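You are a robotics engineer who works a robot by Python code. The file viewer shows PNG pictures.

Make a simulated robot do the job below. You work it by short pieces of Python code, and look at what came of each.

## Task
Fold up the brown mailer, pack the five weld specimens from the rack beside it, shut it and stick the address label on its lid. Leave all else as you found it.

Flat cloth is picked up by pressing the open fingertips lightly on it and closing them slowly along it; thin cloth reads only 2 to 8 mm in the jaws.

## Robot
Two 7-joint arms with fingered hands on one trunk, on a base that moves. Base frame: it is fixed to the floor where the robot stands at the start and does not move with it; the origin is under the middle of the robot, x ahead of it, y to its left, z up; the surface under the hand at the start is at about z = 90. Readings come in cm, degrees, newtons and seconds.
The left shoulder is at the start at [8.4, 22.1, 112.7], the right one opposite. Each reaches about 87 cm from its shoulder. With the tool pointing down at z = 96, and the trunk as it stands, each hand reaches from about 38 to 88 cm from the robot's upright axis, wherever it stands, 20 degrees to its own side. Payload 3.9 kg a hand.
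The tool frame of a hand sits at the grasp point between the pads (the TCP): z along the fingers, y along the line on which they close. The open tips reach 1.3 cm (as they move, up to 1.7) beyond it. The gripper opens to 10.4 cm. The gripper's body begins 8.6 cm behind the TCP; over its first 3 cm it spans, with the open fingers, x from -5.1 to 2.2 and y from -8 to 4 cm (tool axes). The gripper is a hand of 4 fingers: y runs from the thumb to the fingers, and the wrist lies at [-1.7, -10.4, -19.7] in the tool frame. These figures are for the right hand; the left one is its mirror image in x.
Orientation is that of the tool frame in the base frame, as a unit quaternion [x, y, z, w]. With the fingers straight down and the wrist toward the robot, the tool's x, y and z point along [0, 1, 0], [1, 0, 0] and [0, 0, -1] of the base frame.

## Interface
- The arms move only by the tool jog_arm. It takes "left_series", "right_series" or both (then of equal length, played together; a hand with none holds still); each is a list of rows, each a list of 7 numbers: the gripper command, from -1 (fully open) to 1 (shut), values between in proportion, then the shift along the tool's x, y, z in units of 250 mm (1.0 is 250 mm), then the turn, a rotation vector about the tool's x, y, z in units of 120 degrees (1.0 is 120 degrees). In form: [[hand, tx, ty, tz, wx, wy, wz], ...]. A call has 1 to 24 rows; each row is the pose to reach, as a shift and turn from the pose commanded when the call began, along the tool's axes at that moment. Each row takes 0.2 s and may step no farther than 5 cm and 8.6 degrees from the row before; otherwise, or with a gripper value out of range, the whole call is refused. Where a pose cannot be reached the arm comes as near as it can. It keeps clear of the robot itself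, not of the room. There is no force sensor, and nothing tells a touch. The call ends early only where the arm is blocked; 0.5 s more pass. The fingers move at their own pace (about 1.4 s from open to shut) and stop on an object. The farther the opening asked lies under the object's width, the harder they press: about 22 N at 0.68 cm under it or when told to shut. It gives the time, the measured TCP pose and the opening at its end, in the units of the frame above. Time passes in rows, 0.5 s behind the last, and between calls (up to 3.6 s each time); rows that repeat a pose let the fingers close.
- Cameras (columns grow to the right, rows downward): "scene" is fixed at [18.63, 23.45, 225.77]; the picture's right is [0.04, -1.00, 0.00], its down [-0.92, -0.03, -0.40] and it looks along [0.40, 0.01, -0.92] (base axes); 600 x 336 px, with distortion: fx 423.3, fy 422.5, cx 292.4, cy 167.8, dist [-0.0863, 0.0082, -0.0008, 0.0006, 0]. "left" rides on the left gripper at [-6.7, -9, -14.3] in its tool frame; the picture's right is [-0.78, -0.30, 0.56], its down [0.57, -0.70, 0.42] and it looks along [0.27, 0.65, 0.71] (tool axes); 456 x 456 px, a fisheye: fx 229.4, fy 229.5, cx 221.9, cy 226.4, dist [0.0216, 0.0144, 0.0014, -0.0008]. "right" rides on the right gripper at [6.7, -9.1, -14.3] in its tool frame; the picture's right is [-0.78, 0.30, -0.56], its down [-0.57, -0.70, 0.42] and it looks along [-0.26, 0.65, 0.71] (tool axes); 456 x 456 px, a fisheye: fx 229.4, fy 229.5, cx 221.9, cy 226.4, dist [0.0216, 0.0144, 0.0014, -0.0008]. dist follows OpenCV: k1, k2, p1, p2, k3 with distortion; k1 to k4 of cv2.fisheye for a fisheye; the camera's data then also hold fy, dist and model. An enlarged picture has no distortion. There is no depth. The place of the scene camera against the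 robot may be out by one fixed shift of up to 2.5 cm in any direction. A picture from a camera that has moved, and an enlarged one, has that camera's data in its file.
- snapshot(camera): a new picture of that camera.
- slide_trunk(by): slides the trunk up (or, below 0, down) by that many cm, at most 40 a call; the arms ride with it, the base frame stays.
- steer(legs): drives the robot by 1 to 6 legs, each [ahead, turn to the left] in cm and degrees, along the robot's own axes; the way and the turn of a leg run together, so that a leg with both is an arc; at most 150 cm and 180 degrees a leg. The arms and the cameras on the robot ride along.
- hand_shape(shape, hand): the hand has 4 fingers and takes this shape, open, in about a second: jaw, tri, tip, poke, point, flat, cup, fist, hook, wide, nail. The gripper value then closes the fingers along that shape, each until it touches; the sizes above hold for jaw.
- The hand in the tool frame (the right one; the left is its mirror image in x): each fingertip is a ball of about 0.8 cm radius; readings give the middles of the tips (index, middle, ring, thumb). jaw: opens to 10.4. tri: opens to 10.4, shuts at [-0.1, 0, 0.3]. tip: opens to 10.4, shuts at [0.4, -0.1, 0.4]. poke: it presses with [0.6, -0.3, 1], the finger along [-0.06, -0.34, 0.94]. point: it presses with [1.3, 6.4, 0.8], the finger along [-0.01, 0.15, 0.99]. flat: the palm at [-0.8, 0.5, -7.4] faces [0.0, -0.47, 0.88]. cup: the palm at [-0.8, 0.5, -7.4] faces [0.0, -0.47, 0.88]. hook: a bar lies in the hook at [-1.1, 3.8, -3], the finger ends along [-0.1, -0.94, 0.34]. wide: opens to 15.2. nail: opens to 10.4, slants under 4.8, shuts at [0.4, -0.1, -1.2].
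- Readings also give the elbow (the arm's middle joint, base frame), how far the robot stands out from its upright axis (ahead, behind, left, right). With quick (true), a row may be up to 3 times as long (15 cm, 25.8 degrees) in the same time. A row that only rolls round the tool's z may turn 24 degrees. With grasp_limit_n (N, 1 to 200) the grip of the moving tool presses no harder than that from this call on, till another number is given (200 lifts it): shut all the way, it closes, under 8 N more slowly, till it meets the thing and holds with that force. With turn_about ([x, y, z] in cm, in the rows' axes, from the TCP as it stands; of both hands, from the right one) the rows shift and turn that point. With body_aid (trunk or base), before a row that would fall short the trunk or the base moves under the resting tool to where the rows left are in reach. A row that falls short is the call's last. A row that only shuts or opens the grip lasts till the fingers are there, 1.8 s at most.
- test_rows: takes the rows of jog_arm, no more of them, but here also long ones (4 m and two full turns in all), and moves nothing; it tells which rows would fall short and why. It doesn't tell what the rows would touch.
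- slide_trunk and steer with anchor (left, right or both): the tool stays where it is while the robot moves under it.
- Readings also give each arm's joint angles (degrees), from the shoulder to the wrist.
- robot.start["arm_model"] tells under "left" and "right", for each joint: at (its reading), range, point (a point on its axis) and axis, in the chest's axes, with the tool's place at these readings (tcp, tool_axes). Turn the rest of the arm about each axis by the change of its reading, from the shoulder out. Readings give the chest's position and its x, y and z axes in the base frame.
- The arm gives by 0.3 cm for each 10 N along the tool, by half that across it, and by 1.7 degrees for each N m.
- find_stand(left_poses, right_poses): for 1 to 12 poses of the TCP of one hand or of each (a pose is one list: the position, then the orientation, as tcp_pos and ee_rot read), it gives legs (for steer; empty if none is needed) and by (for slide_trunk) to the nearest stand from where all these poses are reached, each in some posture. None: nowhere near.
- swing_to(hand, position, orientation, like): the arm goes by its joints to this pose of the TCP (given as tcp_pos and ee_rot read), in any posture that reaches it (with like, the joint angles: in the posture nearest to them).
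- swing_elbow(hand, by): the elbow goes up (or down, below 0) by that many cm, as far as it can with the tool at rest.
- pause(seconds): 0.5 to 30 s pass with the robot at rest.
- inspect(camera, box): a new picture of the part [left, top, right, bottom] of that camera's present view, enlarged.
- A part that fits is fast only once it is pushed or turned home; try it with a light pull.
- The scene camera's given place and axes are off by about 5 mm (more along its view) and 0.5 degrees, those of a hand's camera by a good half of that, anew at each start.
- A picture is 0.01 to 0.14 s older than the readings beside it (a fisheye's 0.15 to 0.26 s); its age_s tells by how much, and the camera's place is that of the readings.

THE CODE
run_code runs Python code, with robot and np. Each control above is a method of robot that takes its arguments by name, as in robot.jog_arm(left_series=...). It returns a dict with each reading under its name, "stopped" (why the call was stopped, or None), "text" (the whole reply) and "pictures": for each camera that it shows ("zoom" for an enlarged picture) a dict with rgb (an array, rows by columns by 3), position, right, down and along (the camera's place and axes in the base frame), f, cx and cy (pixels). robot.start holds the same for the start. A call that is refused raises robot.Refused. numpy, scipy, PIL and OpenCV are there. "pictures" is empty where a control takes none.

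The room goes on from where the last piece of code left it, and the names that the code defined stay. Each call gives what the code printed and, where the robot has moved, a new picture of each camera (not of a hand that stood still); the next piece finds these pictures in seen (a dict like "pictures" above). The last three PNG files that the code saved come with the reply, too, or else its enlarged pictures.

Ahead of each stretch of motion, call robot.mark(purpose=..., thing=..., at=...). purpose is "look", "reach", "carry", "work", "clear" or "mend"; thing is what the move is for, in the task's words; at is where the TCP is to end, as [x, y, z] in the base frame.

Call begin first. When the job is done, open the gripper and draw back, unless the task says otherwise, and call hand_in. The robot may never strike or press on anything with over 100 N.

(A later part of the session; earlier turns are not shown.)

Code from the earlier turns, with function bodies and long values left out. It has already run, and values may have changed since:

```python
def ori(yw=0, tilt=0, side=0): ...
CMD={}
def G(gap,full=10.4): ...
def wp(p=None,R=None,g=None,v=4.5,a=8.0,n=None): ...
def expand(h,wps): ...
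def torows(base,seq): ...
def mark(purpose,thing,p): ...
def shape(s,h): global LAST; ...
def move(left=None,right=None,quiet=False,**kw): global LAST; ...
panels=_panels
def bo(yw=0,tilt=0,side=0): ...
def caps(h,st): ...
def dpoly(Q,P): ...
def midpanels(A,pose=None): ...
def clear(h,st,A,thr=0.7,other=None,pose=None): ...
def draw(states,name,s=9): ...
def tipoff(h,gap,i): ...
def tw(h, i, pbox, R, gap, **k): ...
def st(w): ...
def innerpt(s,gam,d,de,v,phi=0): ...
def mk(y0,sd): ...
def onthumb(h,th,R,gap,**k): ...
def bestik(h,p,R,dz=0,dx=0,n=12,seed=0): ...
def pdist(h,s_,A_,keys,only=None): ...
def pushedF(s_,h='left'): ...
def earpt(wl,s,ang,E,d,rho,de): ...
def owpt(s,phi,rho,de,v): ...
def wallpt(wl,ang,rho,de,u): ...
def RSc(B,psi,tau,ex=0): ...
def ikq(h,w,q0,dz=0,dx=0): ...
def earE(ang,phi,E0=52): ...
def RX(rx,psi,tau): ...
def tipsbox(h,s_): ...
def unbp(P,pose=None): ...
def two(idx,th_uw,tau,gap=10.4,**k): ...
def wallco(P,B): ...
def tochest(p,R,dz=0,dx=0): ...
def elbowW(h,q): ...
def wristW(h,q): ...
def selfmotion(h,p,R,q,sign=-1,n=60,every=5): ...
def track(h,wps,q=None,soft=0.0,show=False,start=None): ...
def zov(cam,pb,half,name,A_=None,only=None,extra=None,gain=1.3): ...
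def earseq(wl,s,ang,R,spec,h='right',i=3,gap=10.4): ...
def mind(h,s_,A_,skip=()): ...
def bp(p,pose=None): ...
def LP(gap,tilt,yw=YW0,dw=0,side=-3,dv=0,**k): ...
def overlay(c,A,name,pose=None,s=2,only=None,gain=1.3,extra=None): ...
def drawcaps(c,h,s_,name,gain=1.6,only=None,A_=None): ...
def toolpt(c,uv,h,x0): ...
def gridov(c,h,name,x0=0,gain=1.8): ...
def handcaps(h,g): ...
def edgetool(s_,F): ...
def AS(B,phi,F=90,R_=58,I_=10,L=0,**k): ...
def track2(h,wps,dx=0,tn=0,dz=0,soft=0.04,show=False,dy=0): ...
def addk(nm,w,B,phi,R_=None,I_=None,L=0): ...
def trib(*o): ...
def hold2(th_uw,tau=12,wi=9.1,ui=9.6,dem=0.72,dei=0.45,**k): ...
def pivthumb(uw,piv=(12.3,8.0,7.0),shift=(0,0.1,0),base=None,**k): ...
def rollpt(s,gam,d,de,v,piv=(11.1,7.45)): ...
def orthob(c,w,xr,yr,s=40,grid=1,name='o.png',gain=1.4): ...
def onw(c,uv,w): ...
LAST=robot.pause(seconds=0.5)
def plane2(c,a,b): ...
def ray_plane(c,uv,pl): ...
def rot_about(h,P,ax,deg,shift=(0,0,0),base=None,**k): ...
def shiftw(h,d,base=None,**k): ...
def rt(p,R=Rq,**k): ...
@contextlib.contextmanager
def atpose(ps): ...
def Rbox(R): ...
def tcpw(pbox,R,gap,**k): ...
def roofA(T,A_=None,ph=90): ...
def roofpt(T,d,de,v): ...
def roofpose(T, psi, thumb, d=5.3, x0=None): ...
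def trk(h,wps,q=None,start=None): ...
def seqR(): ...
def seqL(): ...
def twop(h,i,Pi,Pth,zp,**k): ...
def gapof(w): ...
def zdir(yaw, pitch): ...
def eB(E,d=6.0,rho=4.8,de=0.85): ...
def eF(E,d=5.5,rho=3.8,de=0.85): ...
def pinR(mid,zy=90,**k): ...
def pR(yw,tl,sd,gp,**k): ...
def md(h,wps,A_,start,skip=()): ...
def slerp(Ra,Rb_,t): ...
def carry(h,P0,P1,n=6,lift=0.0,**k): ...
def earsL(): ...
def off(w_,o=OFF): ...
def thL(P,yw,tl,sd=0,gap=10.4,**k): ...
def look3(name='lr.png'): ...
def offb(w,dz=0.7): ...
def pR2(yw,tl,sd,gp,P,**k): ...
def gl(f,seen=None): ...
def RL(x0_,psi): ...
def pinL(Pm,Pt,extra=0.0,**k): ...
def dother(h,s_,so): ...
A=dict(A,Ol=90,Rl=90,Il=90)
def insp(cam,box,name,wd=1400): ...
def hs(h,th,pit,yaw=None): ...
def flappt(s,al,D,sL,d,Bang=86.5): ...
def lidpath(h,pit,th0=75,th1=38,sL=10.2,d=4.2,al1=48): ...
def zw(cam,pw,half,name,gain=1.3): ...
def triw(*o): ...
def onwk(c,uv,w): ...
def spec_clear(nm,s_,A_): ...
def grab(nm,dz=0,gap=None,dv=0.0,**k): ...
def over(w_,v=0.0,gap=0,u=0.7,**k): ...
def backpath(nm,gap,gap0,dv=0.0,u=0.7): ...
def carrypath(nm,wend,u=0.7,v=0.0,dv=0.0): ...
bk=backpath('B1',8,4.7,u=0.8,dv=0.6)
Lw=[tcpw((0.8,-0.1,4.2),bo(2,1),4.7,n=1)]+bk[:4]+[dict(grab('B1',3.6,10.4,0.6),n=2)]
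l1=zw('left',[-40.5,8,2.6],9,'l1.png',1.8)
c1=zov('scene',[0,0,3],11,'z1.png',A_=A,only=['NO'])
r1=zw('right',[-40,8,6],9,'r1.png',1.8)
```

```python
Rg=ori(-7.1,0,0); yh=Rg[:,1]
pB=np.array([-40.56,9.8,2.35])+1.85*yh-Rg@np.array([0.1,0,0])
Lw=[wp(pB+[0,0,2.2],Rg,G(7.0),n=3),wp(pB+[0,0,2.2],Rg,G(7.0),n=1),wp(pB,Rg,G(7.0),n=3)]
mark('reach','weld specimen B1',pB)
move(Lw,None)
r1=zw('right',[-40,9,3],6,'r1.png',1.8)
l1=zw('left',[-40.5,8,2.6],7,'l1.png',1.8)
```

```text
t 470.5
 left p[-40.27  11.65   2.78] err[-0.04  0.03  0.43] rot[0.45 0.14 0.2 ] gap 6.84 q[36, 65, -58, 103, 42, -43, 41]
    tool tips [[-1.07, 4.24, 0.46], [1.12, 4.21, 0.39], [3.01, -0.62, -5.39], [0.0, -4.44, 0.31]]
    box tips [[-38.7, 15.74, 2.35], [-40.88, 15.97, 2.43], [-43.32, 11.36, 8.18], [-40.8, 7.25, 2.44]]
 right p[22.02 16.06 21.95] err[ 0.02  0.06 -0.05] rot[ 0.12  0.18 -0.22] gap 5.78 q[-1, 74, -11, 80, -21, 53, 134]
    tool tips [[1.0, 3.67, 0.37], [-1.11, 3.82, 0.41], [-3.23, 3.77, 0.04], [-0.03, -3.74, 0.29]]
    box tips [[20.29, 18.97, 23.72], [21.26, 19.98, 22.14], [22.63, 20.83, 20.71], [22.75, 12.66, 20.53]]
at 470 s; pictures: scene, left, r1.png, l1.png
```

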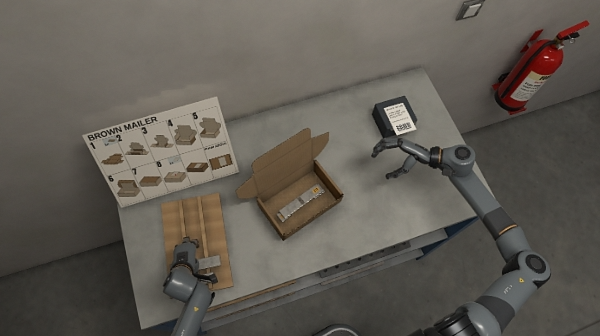

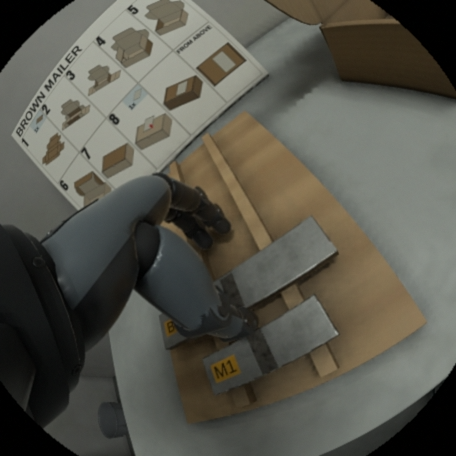

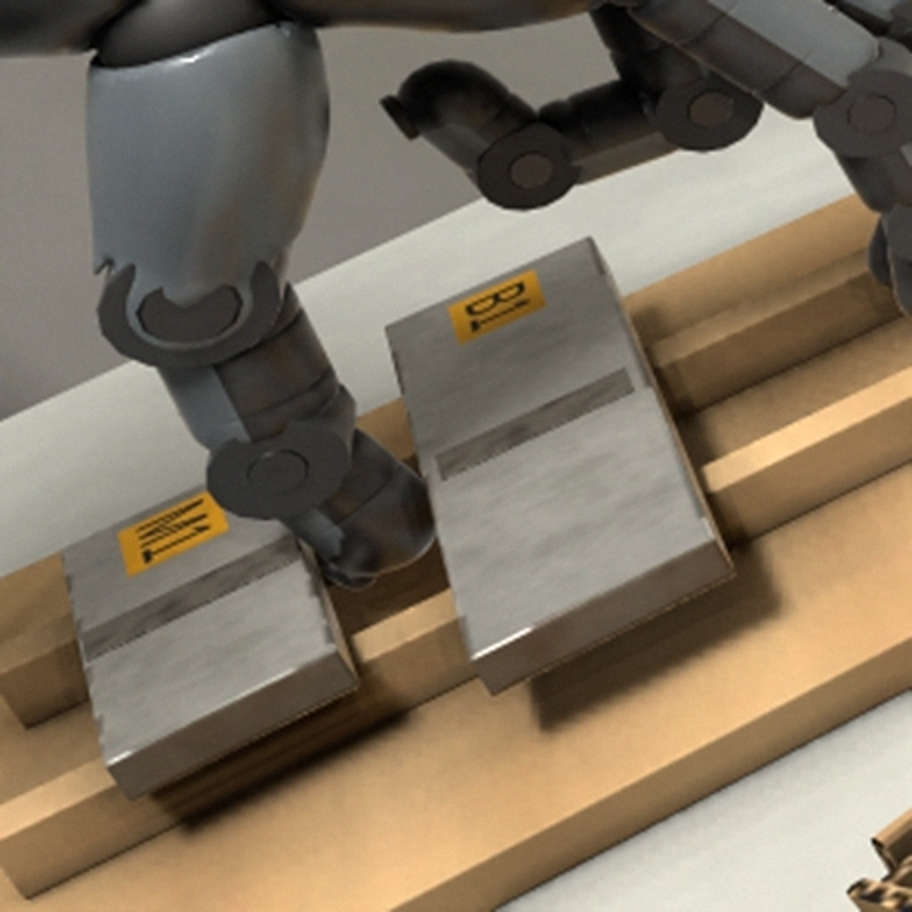

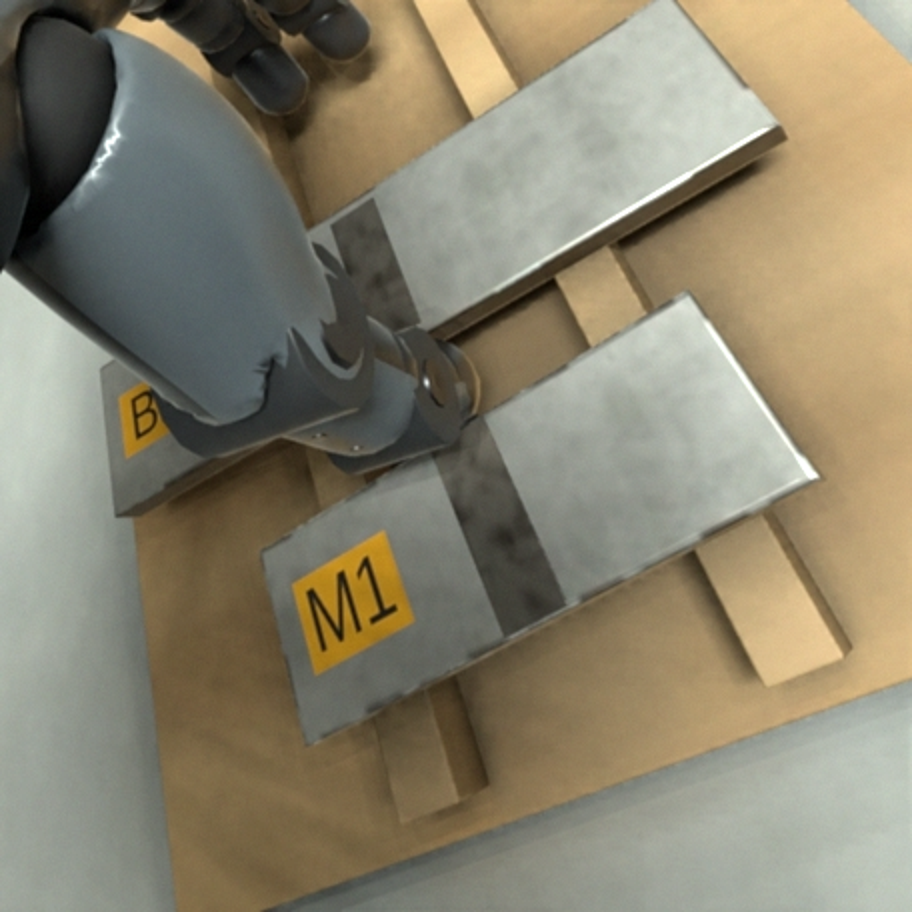

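```python
move([wp(pB+[0,0,-0.05],Rg,G(4.0),n=3),wp(pB+[0,0,-0.05],Rg,1.0,n=1)],None,grasp_limit_n=15)
r1=zw('right',[-40,11,3],6,'r1.png',1.8)
l1=zw('left',[-40.5,10,2.6],7,'l1.png',1.8)
```

```text
t 474.4
 left p[-40.17  11.62   2.67] err[0.06 0.   0.37] rot[0.35 0.08 0.2 ] gap 2.94 q[36, 65, -58, 103, 42, -43, 42]
    tool tips [[-0.89, 2.09, 0.41], [1.16, 1.98, 0.25], [3.01, -0.7, -5.97], [0.02, -2.5, 0.24]]
    box tips [[-39.04, 13.6, 2.27], [-41.09, 13.73, 2.43], [-43.24, 11.25, 8.64], [-40.49, 9.15, 2.42]]
 right p[22.01 16.05 21.96] err[ 0.01  0.05 -0.04] rot[ 0.1   0.13 -0.09] gap 5.78 q[-1, 74, -11, 80, -21, 53, 134]
    tool tips [[1.0, 3.67, 0.37], [-1.11, 3.82, 0.41], [-3.23, 3.77, 0.04], [-0.03, -3.74, 0.29]]
    box tips [[20.27, 18.96, 23.73], [21.24, 19.97, 22.15], [22.61, 20.82, 20.72], [22.74, 12.66, 20.54]]
at 474 s; pictures: scene, left, r1.png, l1.png
```

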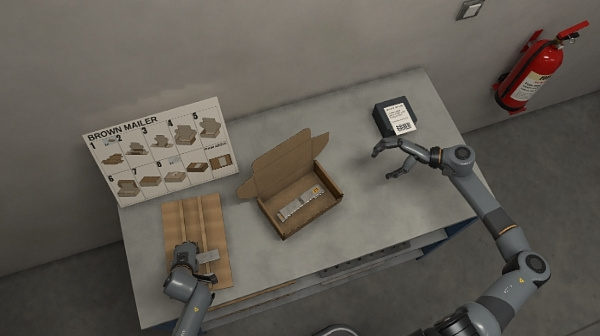

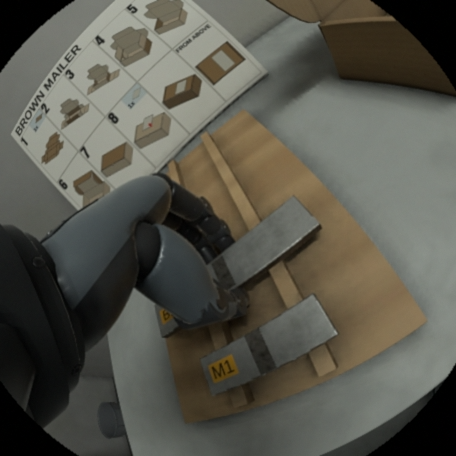

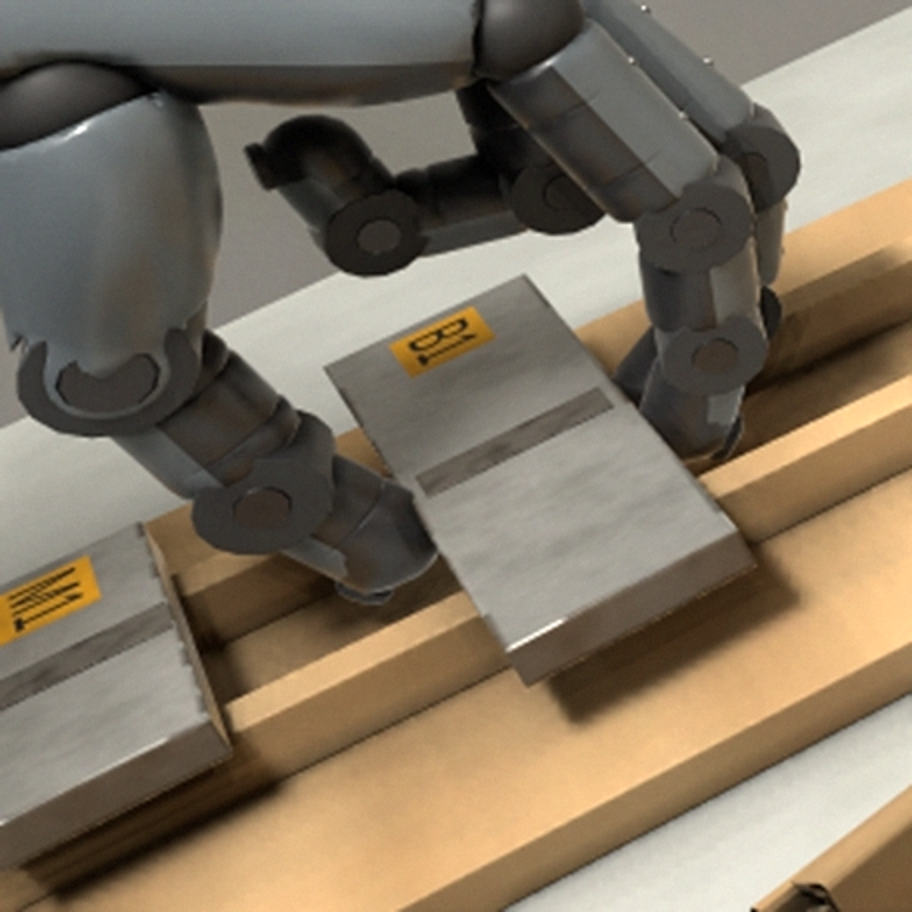

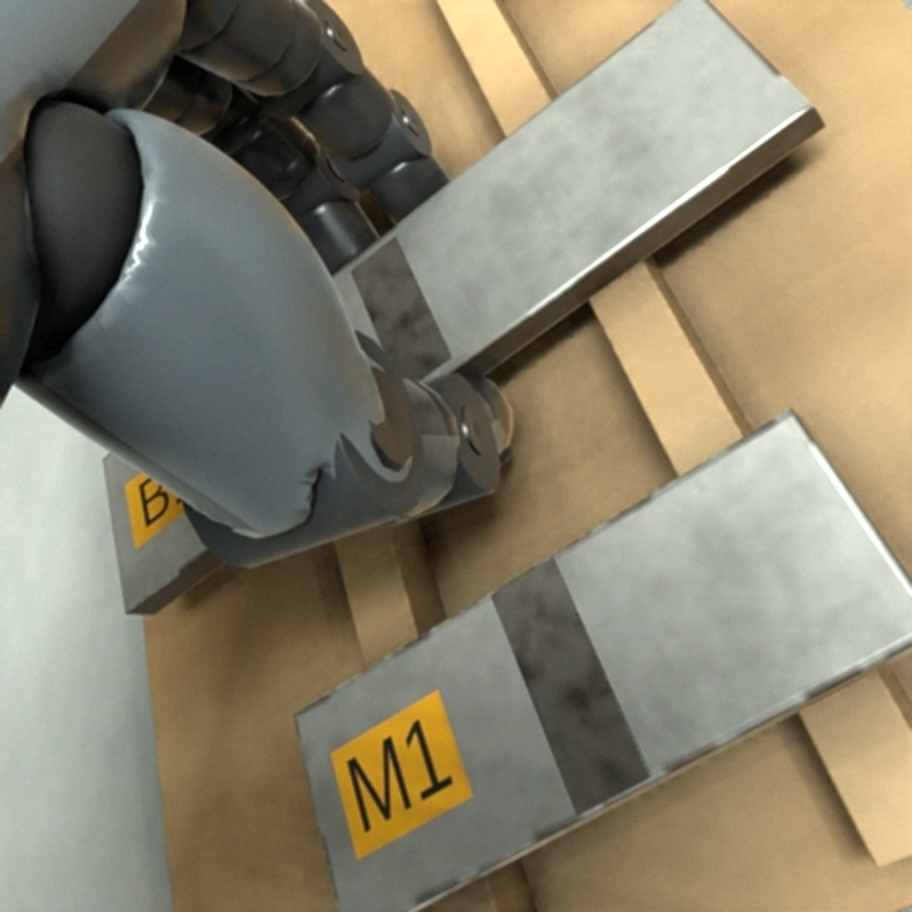

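```python
Pq=np.array([onw(c1,p,2.05) for p in [(446,513),(828,241),(770,167),(388,439)]]); ax=(Pq[1]-Pq[0]+Pq[2]-Pq[3])/2
cB2=Pq.mean(0); yB2=np.degrees(np.arctan2(ax[1],ax[0])); print('B2 in box',cB2,yB2)
def carry2(p0,Rg,pe,yw):
    Rb_=bo(yw)
    def ov(w_,dv=0,**k): return dict(tcpw((pe[0],pe[1]+dv,w_),Rb_,3,**k),g=1.0)
    return [wp(p0+[0,0,2.4],Rg,1.0,n=2),wp([p0[0]+3,0.7*p0[1]+0.3*12,9],slerp(Rg,Rb_,0.1),1.0,v=3.6),wp([-24,0.15*p0[1]+0.85*11.5,11.3],slerp(Rg,Rb_,0.5),1.0,v=4.2),wp([-11,14.5,11.3],slerp(Rg,Rb_,0.9),1.0,v=4.5),ov(10.8,-0.3,v=4.0),ov(pe[2],v=2.8)]
cp=carry2(CMD['left'][0],Rg,(cB2[0]+0.1,cB2[1]+0.25,3.7),yB2)
print(min(mind('left',[s_[0],s_[1],G(3)],A) for s_ in expand('left',cp)[3:]), min(track2('left',cp)))
mark('carry','weld specimen B1',bp([cB2[0],cB2[1]+0.25,2.8]))
move(cp,None)
c3=zov('right',[0,0,2],9,'z3.png',A_=A,only=['NO'],gain=1.8)
c2=zov('left',[2,0,2],9,'z2.png',A_=A,only=['NO'],gain=1.8)
c1=zov('scene',[0,0,3],11,'z1.png',A_=A,only=['NO'])
```

```text
B2 in box [ 0.35 -0.04  2.03] 2.375458528372757
(2.06, 'midP/B') 23
t 478.4
 left p[-1.51 19.47  3.88] err[ 0.12 -0.17  0.15] rot[ 0.42  0.39 -0.46] gap 2.91 q[65, 0, -75, 58, 25, -75, 88]
    tool tips [[-0.89, 2.09, 0.41], [1.16, 1.98, 0.25], [2.97, -0.46, -6.48], [-0.06, -2.53, 0.29]]
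    box tips [[-1.29, 21.74, 3.48], [-3.21, 21.02, 3.65], [-4.16, 18.1, 10.37], [-0.7, 17.08, 3.57]]
 right p[21.98 16.15 21.96] err[-0.02  0.15 -0.04] rot[ 0.05  0.11 -0.18] gap 5.78 q[-1, 74, -11, 80, -21, 53, 134]
    tool tips [[1.0, 3.67, 0.37], [-1.11, 3.82, 0.41], [-3.23, 3.77, 0.04], [-0.03, -3.74, 0.29]]
    box tips [[20.24, 19.06, 23.72], [21.22, 20.07, 22.14], [22.59, 20.92, 20.72], [22.71, 12.75, 20.55]]
at 478 s; pictures: scene, left, z3.png, z2.png, z1.png
```

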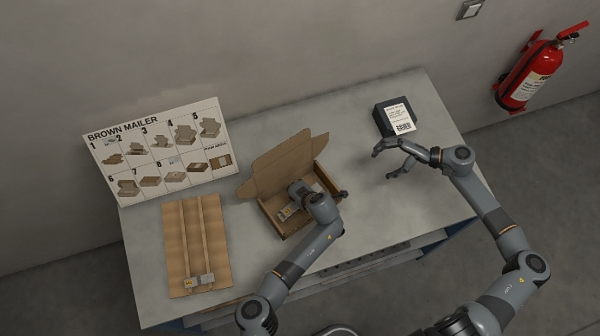

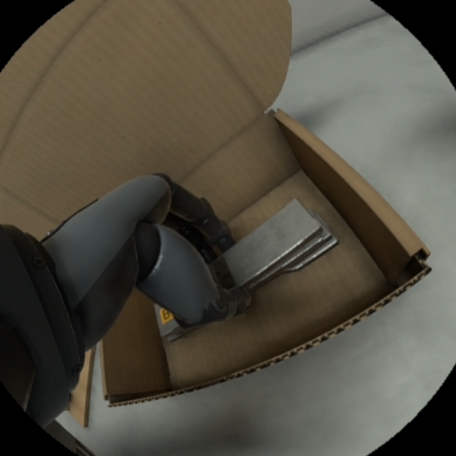

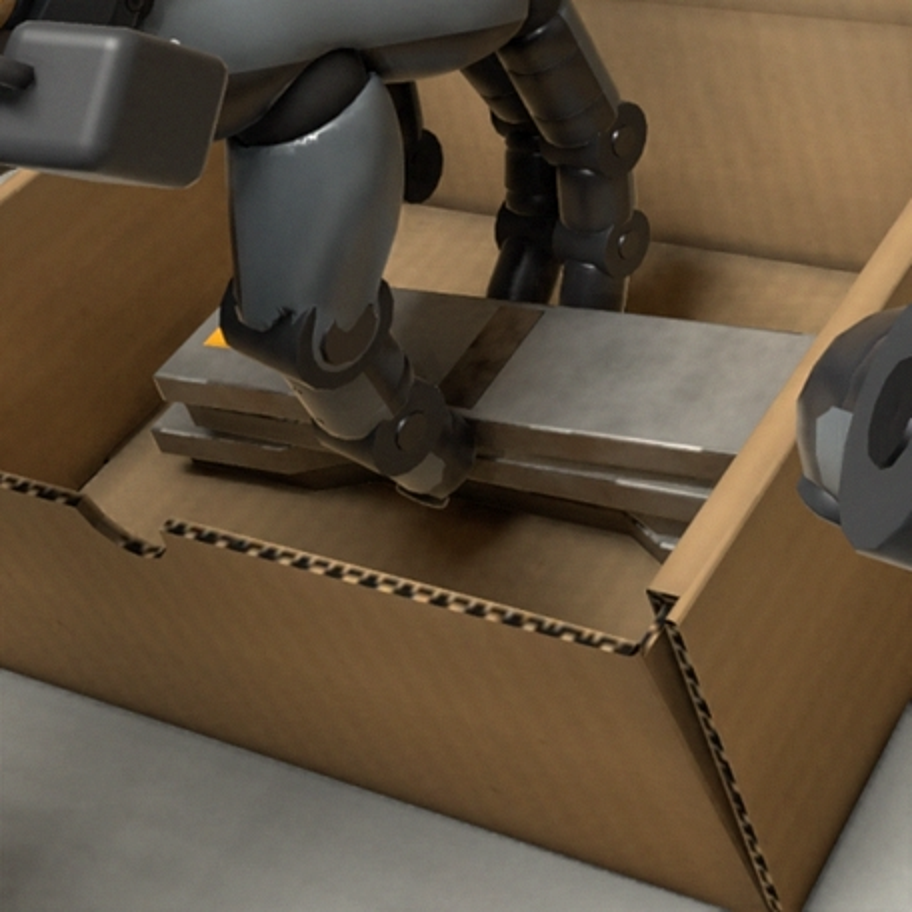

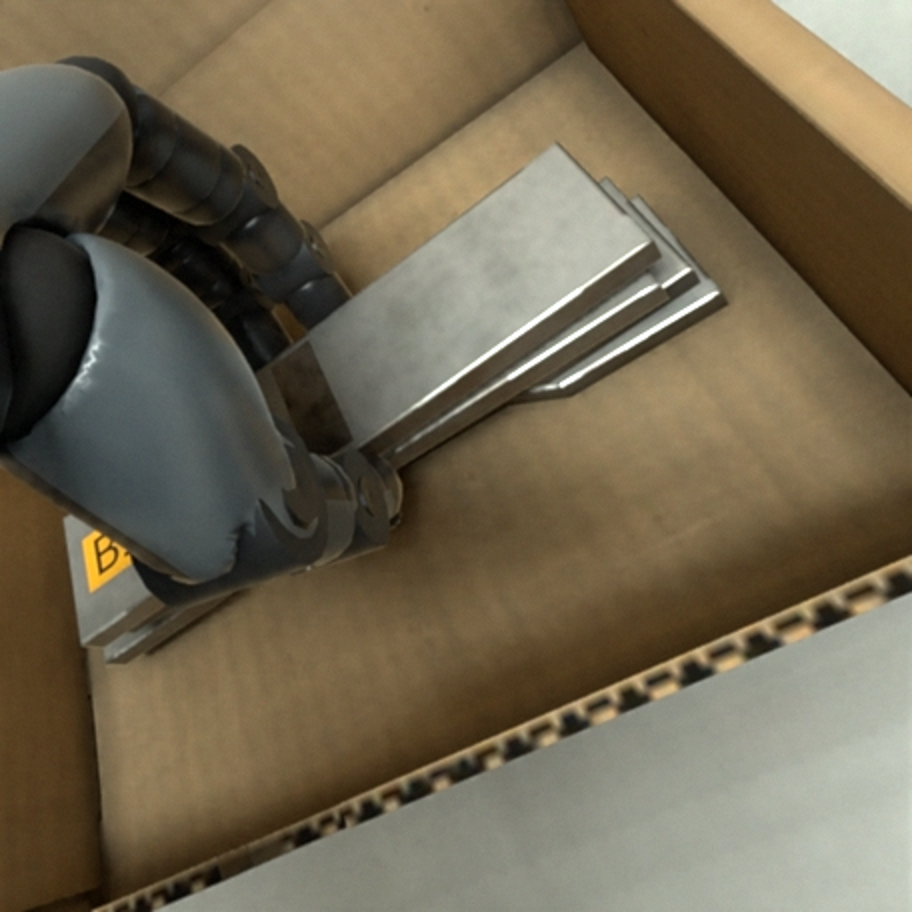

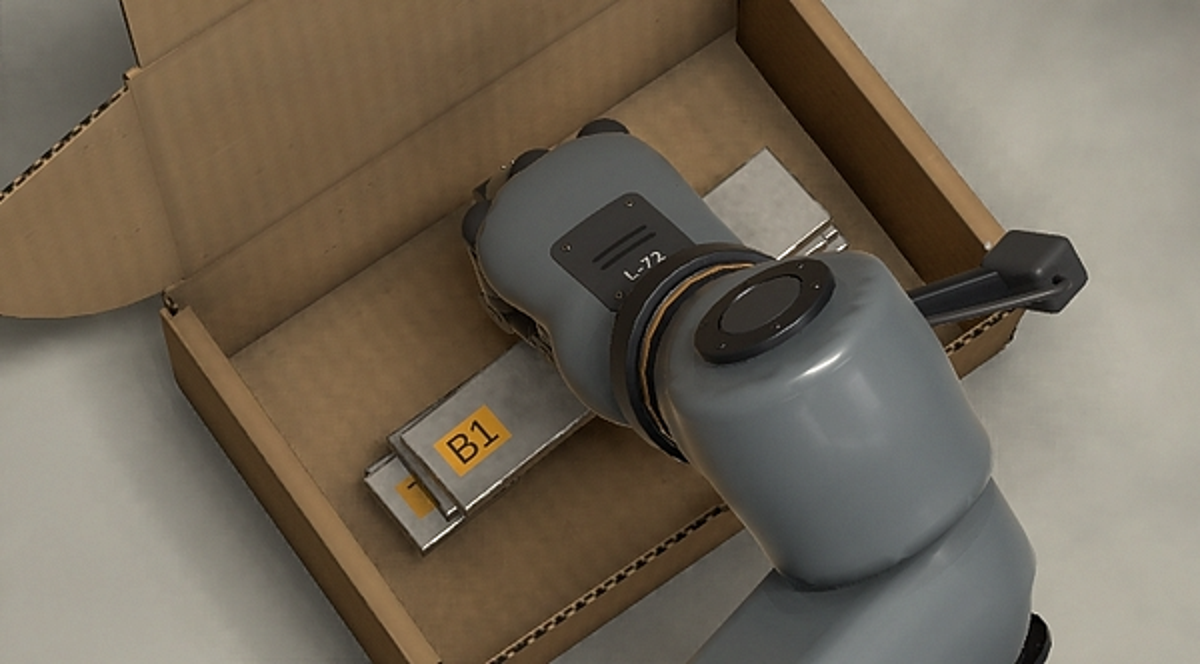

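```python
fl=trib((c1,(464,511)),(c2,(83,642)),(c3,(155,377)))[0]; fr=trib((c1,(831,219)),(c2,(652,243)))[0]; br=trib((c1,(766,148)),(c2,(557,144)))[0]
ax=fr-fl; cen=(fl+br)/2; yw=np.degrees(np.arctan2(ax[1],ax[0])); print(fl,fr,br,'centre',cen,'yaw',yw)
dz=-(cen[2]-0.6-2.1)-0.1
wd=rot_about('left',cen,[0,0,1],yB2-yw,shift=(cB2[0]-cen[0],cB2[1]-cen[1],dz),n=3)
print(np.round(unbp(wd['p']),2))
move([wd],None)
c2=zov('left',[2,0,2],9,'z2.png',A_=A,only=['NO'],gain=1.8)
```

```text
[-7.33 -2.63  3.96] [ 8.33 -1.29  4.34] [8.04 1.96 4.28] centre [ 0.35 -0.33  4.12] yaw 4.890790522452242
[0.48 0.5  2.19]
t 479.2
 left p[-1.58 19.95  3.07] err[0.1  0.02 0.86] rot[0.75 0.37 0.11] gap 2.93 q[65, -1, -76, 56, 25, -72, 86]
    tool tips [[-0.92, 2.05, 0.24], [1.1, 1.92, 0.25], [2.97, -0.46, -6.48], [-0.06, -2.53, 0.29]]
    box tips [[-1.25, 22.17, 2.86], [-3.16, 21.51, 2.85], [-4.28, 18.63, 9.55], [-0.85, 17.53, 2.74]]
 right p[22.1  15.91 22.05] err[ 0.1  -0.09  0.05] rot[0.25 0.03 0.01] gap 5.78 q[-1, 74, -11, 80, -21, 53, 134]
    tool tips [[1.0, 3.67, 0.37], [-1.11, 3.82, 0.41], [-3.23, 3.77, 0.04], [-0.03, -3.74, 0.29]]
    box tips [[20.34, 18.81, 23.82], [21.32, 19.83, 22.24], [22.69, 20.69, 20.82], [22.84, 12.52, 20.62]]
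at 479 s; pictures: scene, left, z2.png
```

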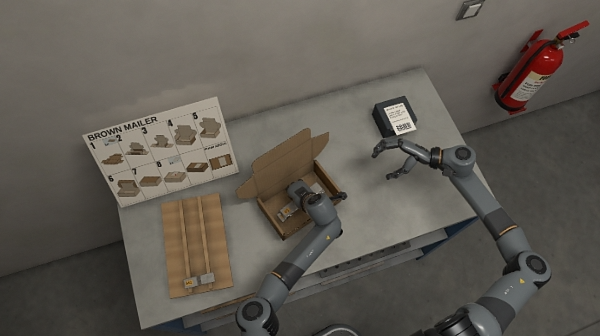

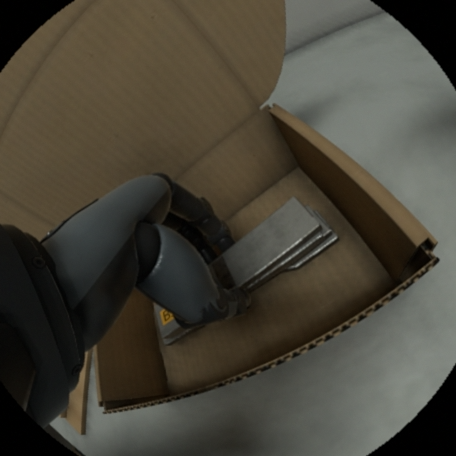

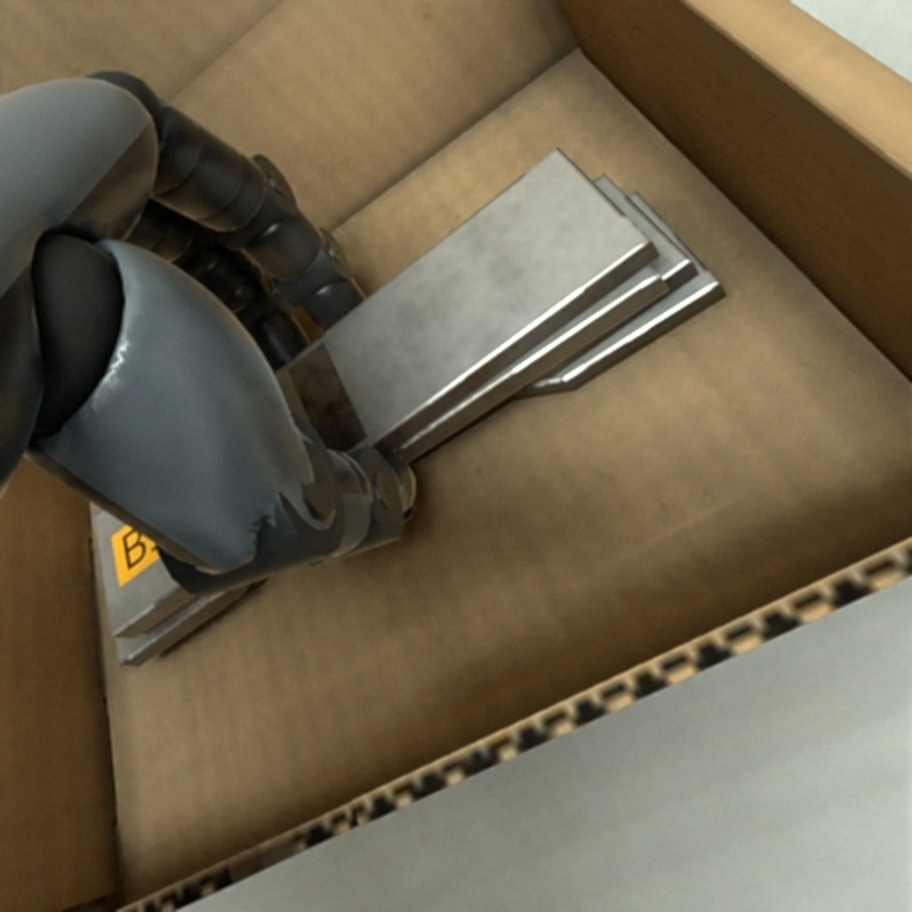

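```python
w1=shiftw('left',(0,-0.15,0.6),n=2); w1['g']=G(4.6)
Rg=ori(-4.5,0,0); pM=np.array([-40.64,4.85,2.3])-Rg@np.array([0.1,0,0]); Rb_=bo(0)
Lw=[w1,dict(w1,n=1)]
mark('clear','weld specimen B1',over(10.3)['p'])
move(Lw,None,quiet=True)
bk=[dict(over(10.3,0,4.6,u=0.5),v=4.4),wp([-12,14,11.3],slerp(Rg,Rb_,0.85),G(4.6),v=4.8),wp([-26,8.5,11],slerp(Rg,Rb_,0.4),G(4.6),v=4.8),wp(pM+[1.5,0.3,5],slerp(Rg,Rb_,0.03),G(4.6),v=4.8),wp(pM+[0,0,2.2],Rg,G(4.6),n=2),wp(pM,Rg,G(4.6),n=2),wp(pM,Rg,1.0,n=1)]
print(min(mind('left',s_,A) for s_ in expand('left',bk)[1:]), min(track2('left',bk)))
mark('reach','weld specimen M1',pM)
move(bk,None)
r1=zw('right',[-40,5,3],6,'r1.png',1.8)
c1=zov('scene',[0,0,3],11,'z1.png',A_=A,only=['NO'])
```

```text
(1.06, 'midT/table') 21
t 485.2
 left p[-40.58   4.72   2.59] err[-0.04 -0.12  0.29] rot[ 0.33  0.34 -0.11] gap 2.73 q[27, 75, -57, 117, 32, -41, 54]
    tool tips [[-0.68, 1.81, 0.35], [1.06, 1.92, 0.41], [2.98, -0.65, -5.55], [0.09, -2.4, 0.18]]
    box tips [[-39.76, 6.47, 2.25], [-41.48, 6.72, 2.2], [-43.57, 4.28, 8.16], [-40.86, 2.34, 2.4]]
 right p[22.06 16.13 21.92] err[ 0.06  0.13 -0.08] rot[ 0.1   0.13 -0.09] gap 5.78 q[-1, 74, -11, 80, -21, 53, 134]
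    tool tips [[1.0, 3.67, 0.37], [-1.11, 3.82, 0.41], [-3.23, 3.77, 0.04], [-0.03, -3.74, 0.29]]
    box tips [[20.32, 19.04, 23.69], [21.29, 20.05, 22.11], [22.66, 20.9, 20.68], [22.8, 12.74, 20.5]]
at 485 s; pictures: scene, left, r1.png, z1.png
```

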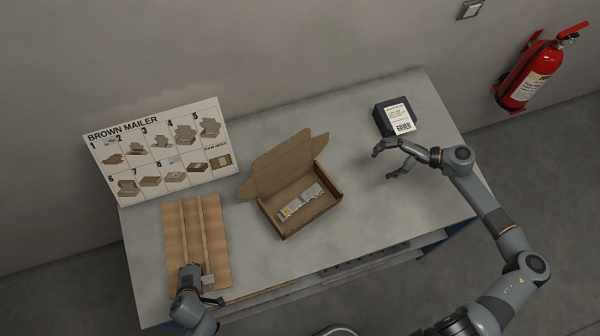

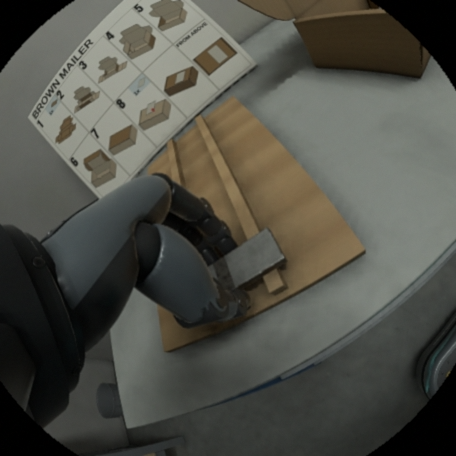

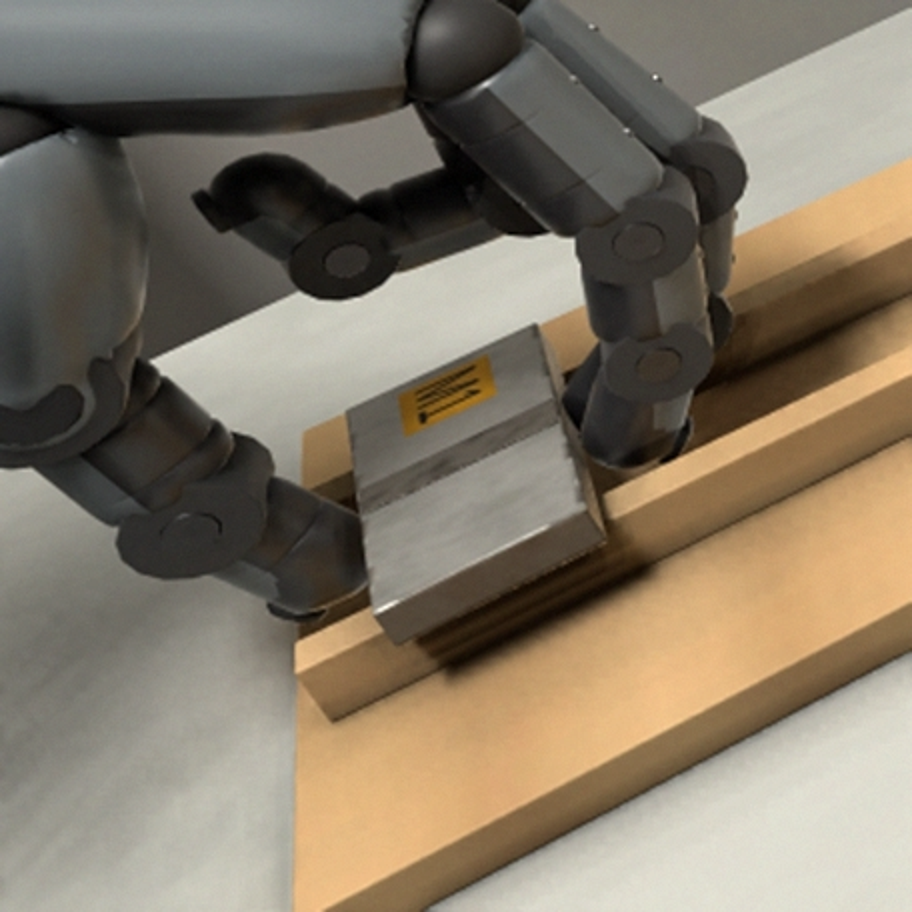

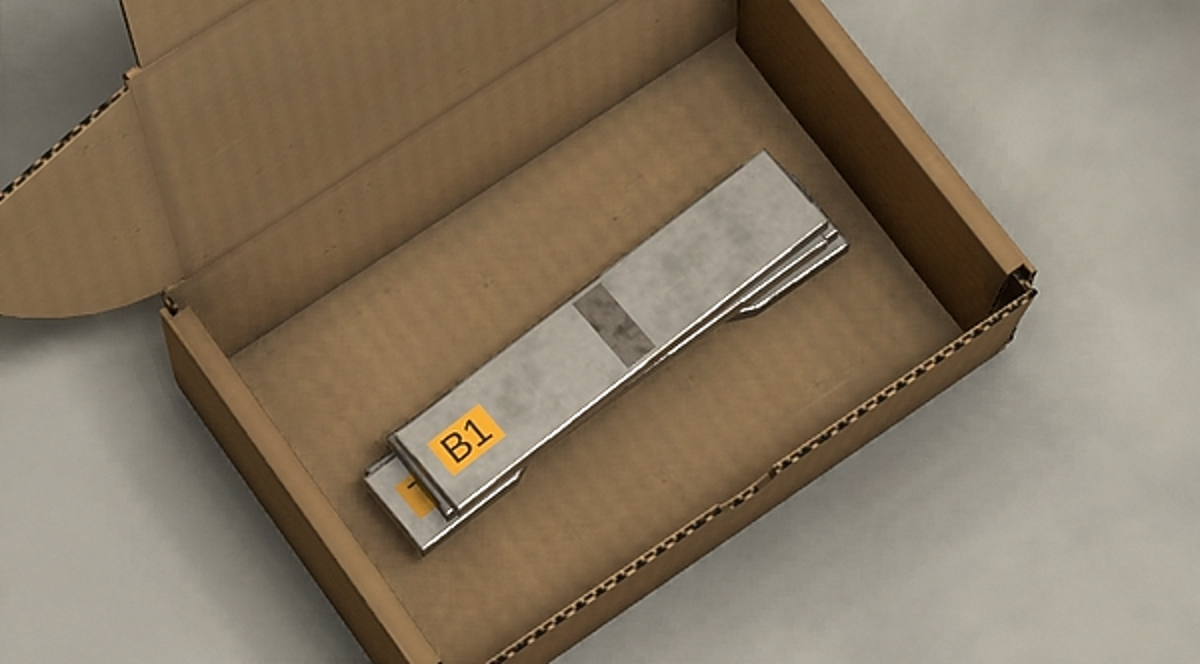

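```python
Pq=np.array([onw(c1,p,2.65) for p in [(457,508),(827,221),(765,149),(395,436)]]); ax=(Pq[1]-Pq[0]+Pq[2]-Pq[3])/2
cB1=Pq.mean(0); yB1=np.degrees(np.arctan2(ax[1],ax[0])); print('B1 in box',cB1,yB1)
cp=carry2(CMD['left'][0],Rg,(cB1[0]+0.1,cB1[1]+0.3,4.8),yB1+1)
cp.append(dict(tcpw((cB1[0]+0.1,cB1[1]+0.3,3.45),bo(yB1+1),3,n=2),g=1.0))
print(min(mind('left',[s_[0],s_[1],G(3)],A) for s_ in expand('left',cp)[3:]), min(track2('left',cp)))
mark('carry','weld specimen M1',cp[-1]['p'])
move(cp,None)
c3=zov('right',[0,0,2],9,'z3.png',A_=A,only=['NO'],gain=1.8)
c2=zov('left',[2,0,2],9,'z2.png',A_=A,only=['NO'],gain=1.8)
```

```text
B1 in box [0.54 0.08 2.63] 4.729203736142277
(1.96, 'midP/B') 21
t 489.7
 left p[-1.63 19.91  4.16] err[-0.14  0.05  0.68] rot[ 0.73  0.57 -0.18] gap 2.37 q[67, -2, -77, 55, 27, -75, 91]
    tool tips [[-0.81, 1.75, 0.38], [1.1, 1.83, 0.35], [2.93, -0.39, -6.44], [0.09, -2.35, 0.24]]
    box tips [[-1.51, 21.83, 3.8], [-3.32, 21.22, 3.84], [-4.16, 18.41, 10.61], [-0.87, 17.68, 3.88]]
 right p[22.01 15.96 21.96] err[ 0.01 -0.04 -0.04] rot[0.17 0.1  0.05] gap 5.78 q[-1, 74, -12, 80, -21, 53, 134]
    tool tips [[1.0, 3.67, 0.37], [-1.11, 3.82, 0.41], [-3.23, 3.77, 0.04], [-0.03, -3.74, 0.29]]
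    box tips [[20.26, 18.86, 23.73], [21.24, 19.87, 22.15], [22.61, 20.73, 20.73], [22.76, 12.56, 20.54]]
at 490 s; pictures: scene, left, z3.png, z2.png
```

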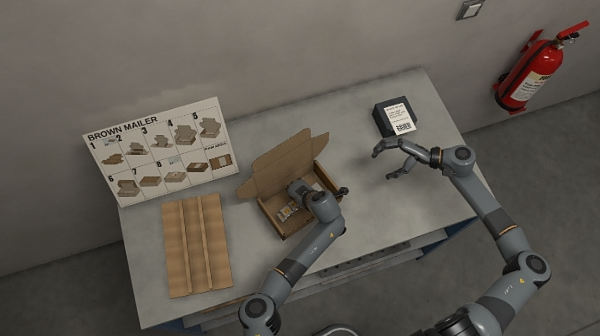

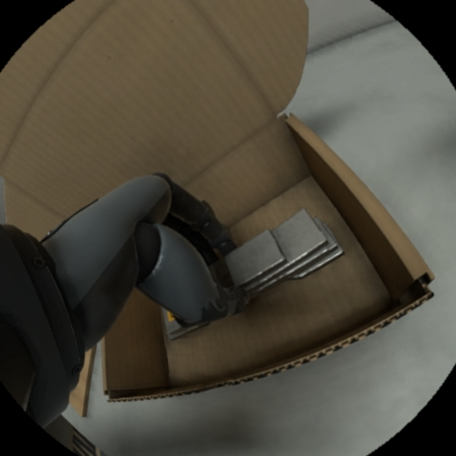

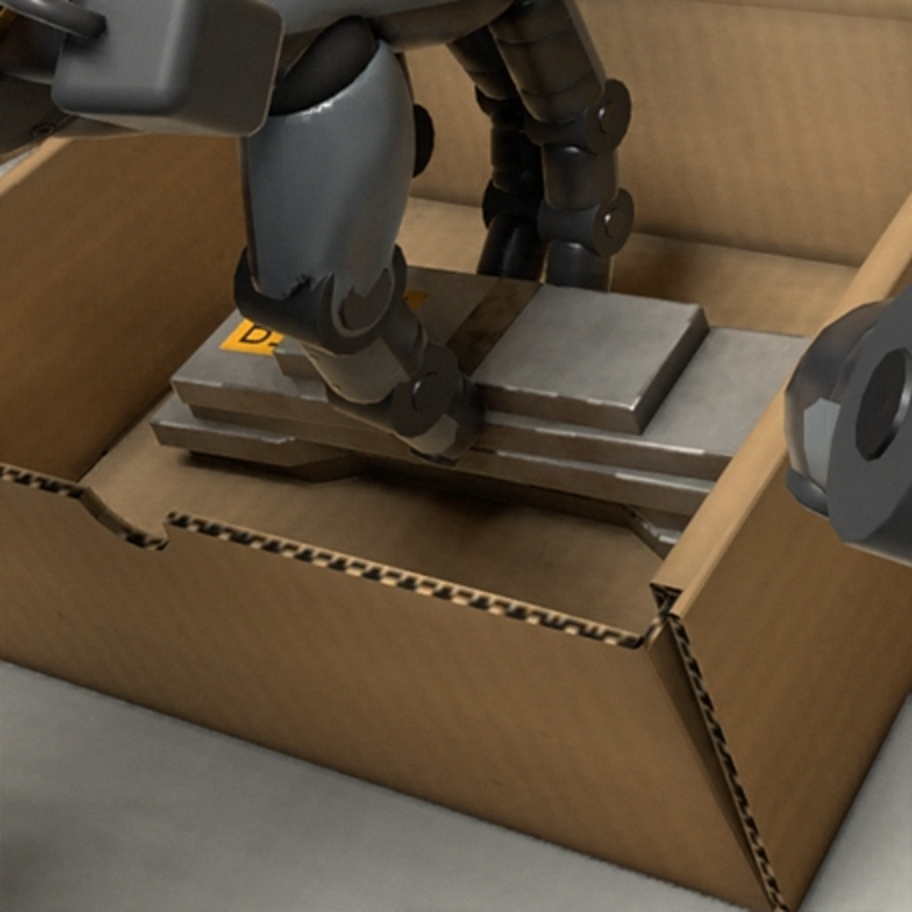

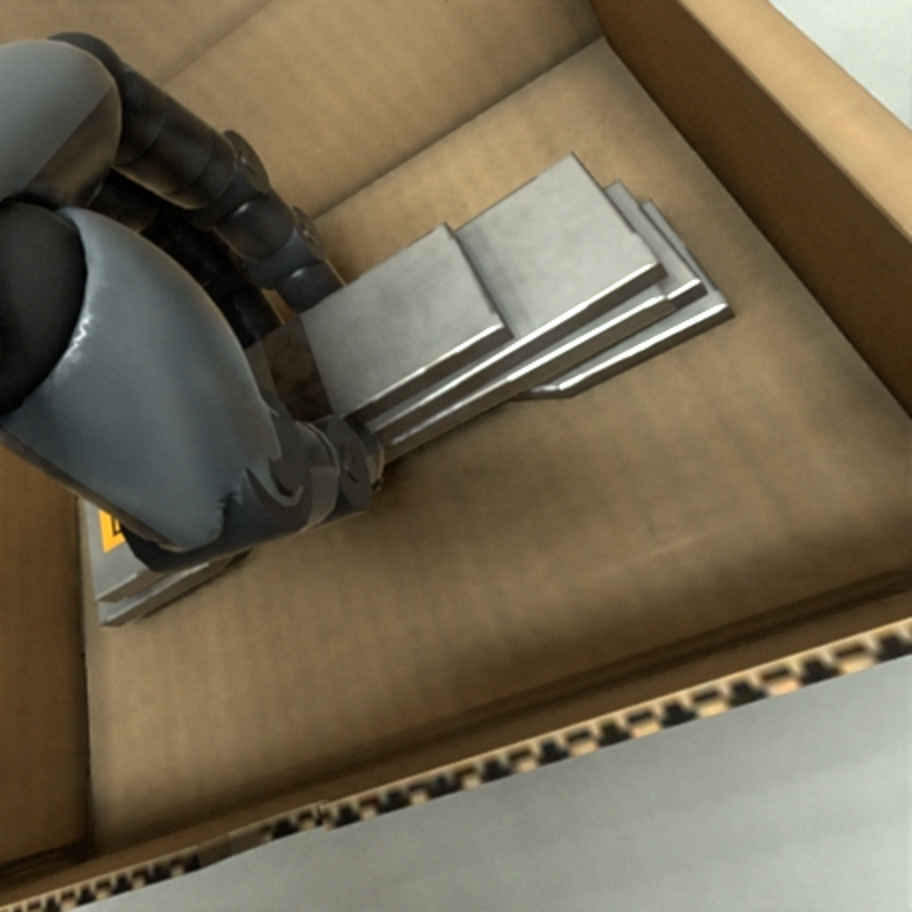

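```python
def flappt(s,al,D,sL,d,Bang=86.7):
    Hv=7.35+7.35*np.cos(np.radians(Bang)); Hw=7.45; a=np.radians(al); Dd=np.radians(D)
    es=np.array([0,-np.cos(a),np.sin(a)]); ed=np.array([0,-np.sin(a),-np.cos(a)])
    return np.array([s*(10.65+d*np.cos(Dd)),Hv,Hw])+sL*es+d*np.sin(Dd)*ed
def lidA(al,D,Bang=86.7,Tk=0,Dr=None): return dict(A,B=Bang,L=180-Bang-al,Dl=D,Dr=D if Dr is None else Dr,T=Tk)
def pinchD(h,al,D,th,pit,Bang=86.7,sL=9.9,d=4.2,gap=0,out=0.0,**k):
    s=-1 if h=='left' else 1; R=hs(h,th,pit)
    return wp(bp(flappt(s,al,D,sL,d+out,Bang))-0.3*R[:,2],R,1.0 if gap<=0 else G(gap),**k)
SEQ=[(93.3,2,76,86.7),(92,20,66,87),(90.5,40,55,88),(89,60,44,89),(87,78,35,90),(85,92,29,90),(72,92,29,90),(60,92,29,90),(48,92,29,90)]
print(panels(lidA(48,92,90,65))['T'].round(1).tolist(),panels(lidA(48,92,90,65))['Dl'].round(1).tolist(),flappt(-1,48,92,9.9,4.2,90))
for pit in (10,20):
  for h in('left','right'):
    s=-1 if h=='left' else 1
    pre=pinchD(h,93.3,0,76,pit,gap=5,out=6.5)
    if h=='left':
        Rc=CMD['left'][1]
        app=[dict(over(11,0,4.6,u=0.5),v=4.4),wp(bp([-10,-4,14]),slerp(Rc,pre['R'],0.25),G(5)),wp(bp([-22,0,17]),slerp(Rc,pre['R'],0.7),G(5)),pre]
    else: app=[pre]
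    pth=app+[pinchD(h,93.3,2,76,pit,gap=5)]+[pinchD(h,al,D,th,pit,Bg) for al,D,th,Bg in SEQ]
    print(pit,h,track2(h,pth))
    if pit==20: track2(h,pth,show=True)
```

```text
[[-10.1, -2.1, 18.0], [10.1, -2.1, 18.0], [10.1, -7.3, 16.4], [9.0, -8.5, 16.0], [-9.0, -8.5, 16.0], [-10.1, -7.3, 16.4]] [[-10.6, 7.3, 7.7], [-10.5, 5.5, 6.8], [-10.4, 2.5, 6.7], [-10.3, -1.4, 7.7], [-10.3, -4.9, 11.5], [-10.6, -1.7, 17.6]] [-10.5   -2.39  12.  ]
10 left [21, 25, 28, 33, 33, 34, 30, 27, 26, 25, 26, 32, 37, 44, 50, 52, 47, 47, 39, 30, 21, 11, 1, 0, 2, 3, 3, 7, 5, 1]
10 right [39, 35, 31, 27, 24, 12, 19, 18, 18, 19, 20, 23, 26, 30, 34, 36, 39, 41, 40, 37, 34]
20 left [21, 25, 28, 32, 32, 32, 30, 27, 25, 25, 31, 38, 46, 48, 50, 50, 47, 41, 34, 28, 22, 18, 15, 13, 10, 12, 14, 15]
[ 69   2 -75  62  30 -78  88] 0.0
[ 71   5 -72  68  32 -80  85] 0.0
[ 65  15 -70  85  28 -83  91] 0.0
[ 59  24 -68  98  25 -83  96] 0.0
[ 53  32 -65 109  22 -83 100] 0.0
[ 47  39 -61 114  20 -74 102] 0.0
[ 40  45 -56 117  19 -65 104] 0.0
[ 33  51 -51 119  18 -54 106] 0.0
[ 27  55 -45 119  18 -44 108] 0.0
[ 26  51 -43 113  18 -35 109] 0.0
[ 25  46 -41 106  18 -28 109] 0.0
[ 26  41 -39  98  18 -20 109] 0.0
[ 27  36 -39  96  14 -23 109] 0.0
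[ 28  30 -40  94  11 -25 109] 0.0
[ 28  30 -39  94  11 -25 109] 0.0
[ 23  24 -36  96   1 -30 111] 0.0
[ 20  18 -33  98  -8 -34 113] 0.0
[ 16  11 -32  98 -19 -38 115] 0.0
[ 13   5 -32  98 -30 -41 119] 0.0
[ 12  -1 -32  96 -40 -44 124] 0.0
[ 10  -5 -33  94 -50 -47 129] 0.0
[ 11  -8 -34  91 -57 -51 135] 0.0
[ 11 -10 -35  88 -62 -56 140] 0.0
[ 14 -13 -36  83 -68 -62 146] 0.0
[ 10 -11 -40  85 -69 -64 148] 0.0
[  8  -9 -42  85 -70 -64 151] 0.0
[  6  -8 -44  84 -72 -64 155] 0.0
20 right [39, 35, 30, 26, 22, 19, 17, 16, 17, 16, 17, 19, 21, 24, 26, 28, 30, 30, 31, 32, 32]
[ 10  74 -23  74 -18  51 137] 0.0
[ 20  70 -31  66 -18  51 142] 0.0
[ 29  65 -38  57 -18  52 146] 0.0
[ 37  59 -45  45 -17  54 150] 0.0
[ 47  50 -51  27 -15  59 153] 0.0
[ 42  54 -49  42 -17  50 155] 0.0
[ 40  56 -49  51 -17  43 156] 0.0
[ 40  56 -50  52 -15  43 155] 0.0
[ 35  61 -47  63 -14  33 156] 0.0
[ 30  63 -45  72 -12  23 155] 0.0
[ 24  65 -41  81  -9  13 153] 0.0
[ 19  65 -37  88  -7   3 151] 0.0
[ 14  62 -32  95  -7  -7 148] 0.0
[ 10  58 -28 100  -9 -16 146] 0.0
[  7  54 -26 103 -11 -23 144] 0.0
[  5  48 -24 105 -14 -30 142] 0.0
[  4  41 -23 107 -21 -38 142] 0.0
[  0  39 -21 109 -24 -36 141] 0.0
[ -4  36 -20 109 -27 -34 140] 0.0
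[ -8  32 -18 108 -30 -30 140] 0.0
at 490 s; pictures: none, as the robot has not moved
```

```python
def seqD(th1,th0=76): return [(al,D,th0+(th1-th0)*(76-th)/47,Bg) for al,D,th,Bg in SEQ]
def fullpath(h,pit,th1,th0=76):
    pre=pinchD(h,93.3,0,th0,pit,gap=5,out=6.0)
    if h=='left':
        Rc=CMD['left'][1]
        app=[dict(over(11,0,4.6,u=0.5),v=4.4),wp(bp([-10,-4,14]),slerp(Rc,pre['R'],0.25),G(5)),wp(bp([-22,0,17]),slerp(Rc,pre['R'],0.7),G(5)),pre]
    else: app=[pre]
    return app+[pinchD(h,93.3,2,th0,pit,gap=5)]+[pinchD(h,al,D,th,pit,Bg) for al,D,th,Bg in seqD(th1,th0)]
for tn in (0,-10,-16):
  for dz in (0,-8):
    for th1 in (29,35):
      print(tn,dz,th1,[ (min(track2(h,fullpath(h,20,th1),tn=tn,dz=dz)[12 if h=='left' else 0:])) for h in('left','right')])
print(LAST['robot x, y, heading'],LAST['stands out'])
```

```text
0 0 29 [10, 16]
0 0 35 [12, 16]
0 -8 29 [16, 9]
0 -8 35 [19, 9]
-10 0 29 [16, -151.6]
-10 0 35 [18, -145.5]
-10 -8 29 [23, 4]
-10 -8 35 [27, 4]
-16 0 29 [18, -177.3]
-16 0 35 [21, -176.3]
-16 -8 29 [24, -168.0]
-16 -8 35 [23, -168.1]
[2.67, 1.84, 30.9] [68.3, 24.1, 29.7, 62.0]
at 490 s; pictures: none, as the robot has not moved
```

```python
for pit in (20,30,40):
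  for th1 in (29,35):
      print(pit,th1,[ (min(track2(h,fullpath(h,pit,th1))[12 if h=='left' else 0:])) for h in('left','right')])
for h,pit,th1 in(('left',30,33),('right',20,27)):
    pth=fullpath(h,pit,th1); r=robot.test_rows(**{h+'_series':torows(CMD[h],[st(w) for w in pth])}); print(r['text'][:600])
```

```text
20 29 [10, 16]
20 35 [12, 16]
30 29 [20, 9]
30 35 [24, 10]
40 29 [21, 0]
40 35 [25, 1]
every row is in reach
left fingertips at the last pose, as now bent (base frame): [[56.0, 29.1, 103.0], [54.9, 29.2, 101.4], [48.3, 26.5, 103.0], [55.6, 25.1, 102.2]]
every row is in reach
right fingertips at the last pose, as now bent (base frame): [[71.9, 9.1, 103.0], [71.6, 8.4, 101.0], [71.1, 7.4, 99.1], [65.0, 12.0, 102.0]]
at 490 s; pictures: scene
```

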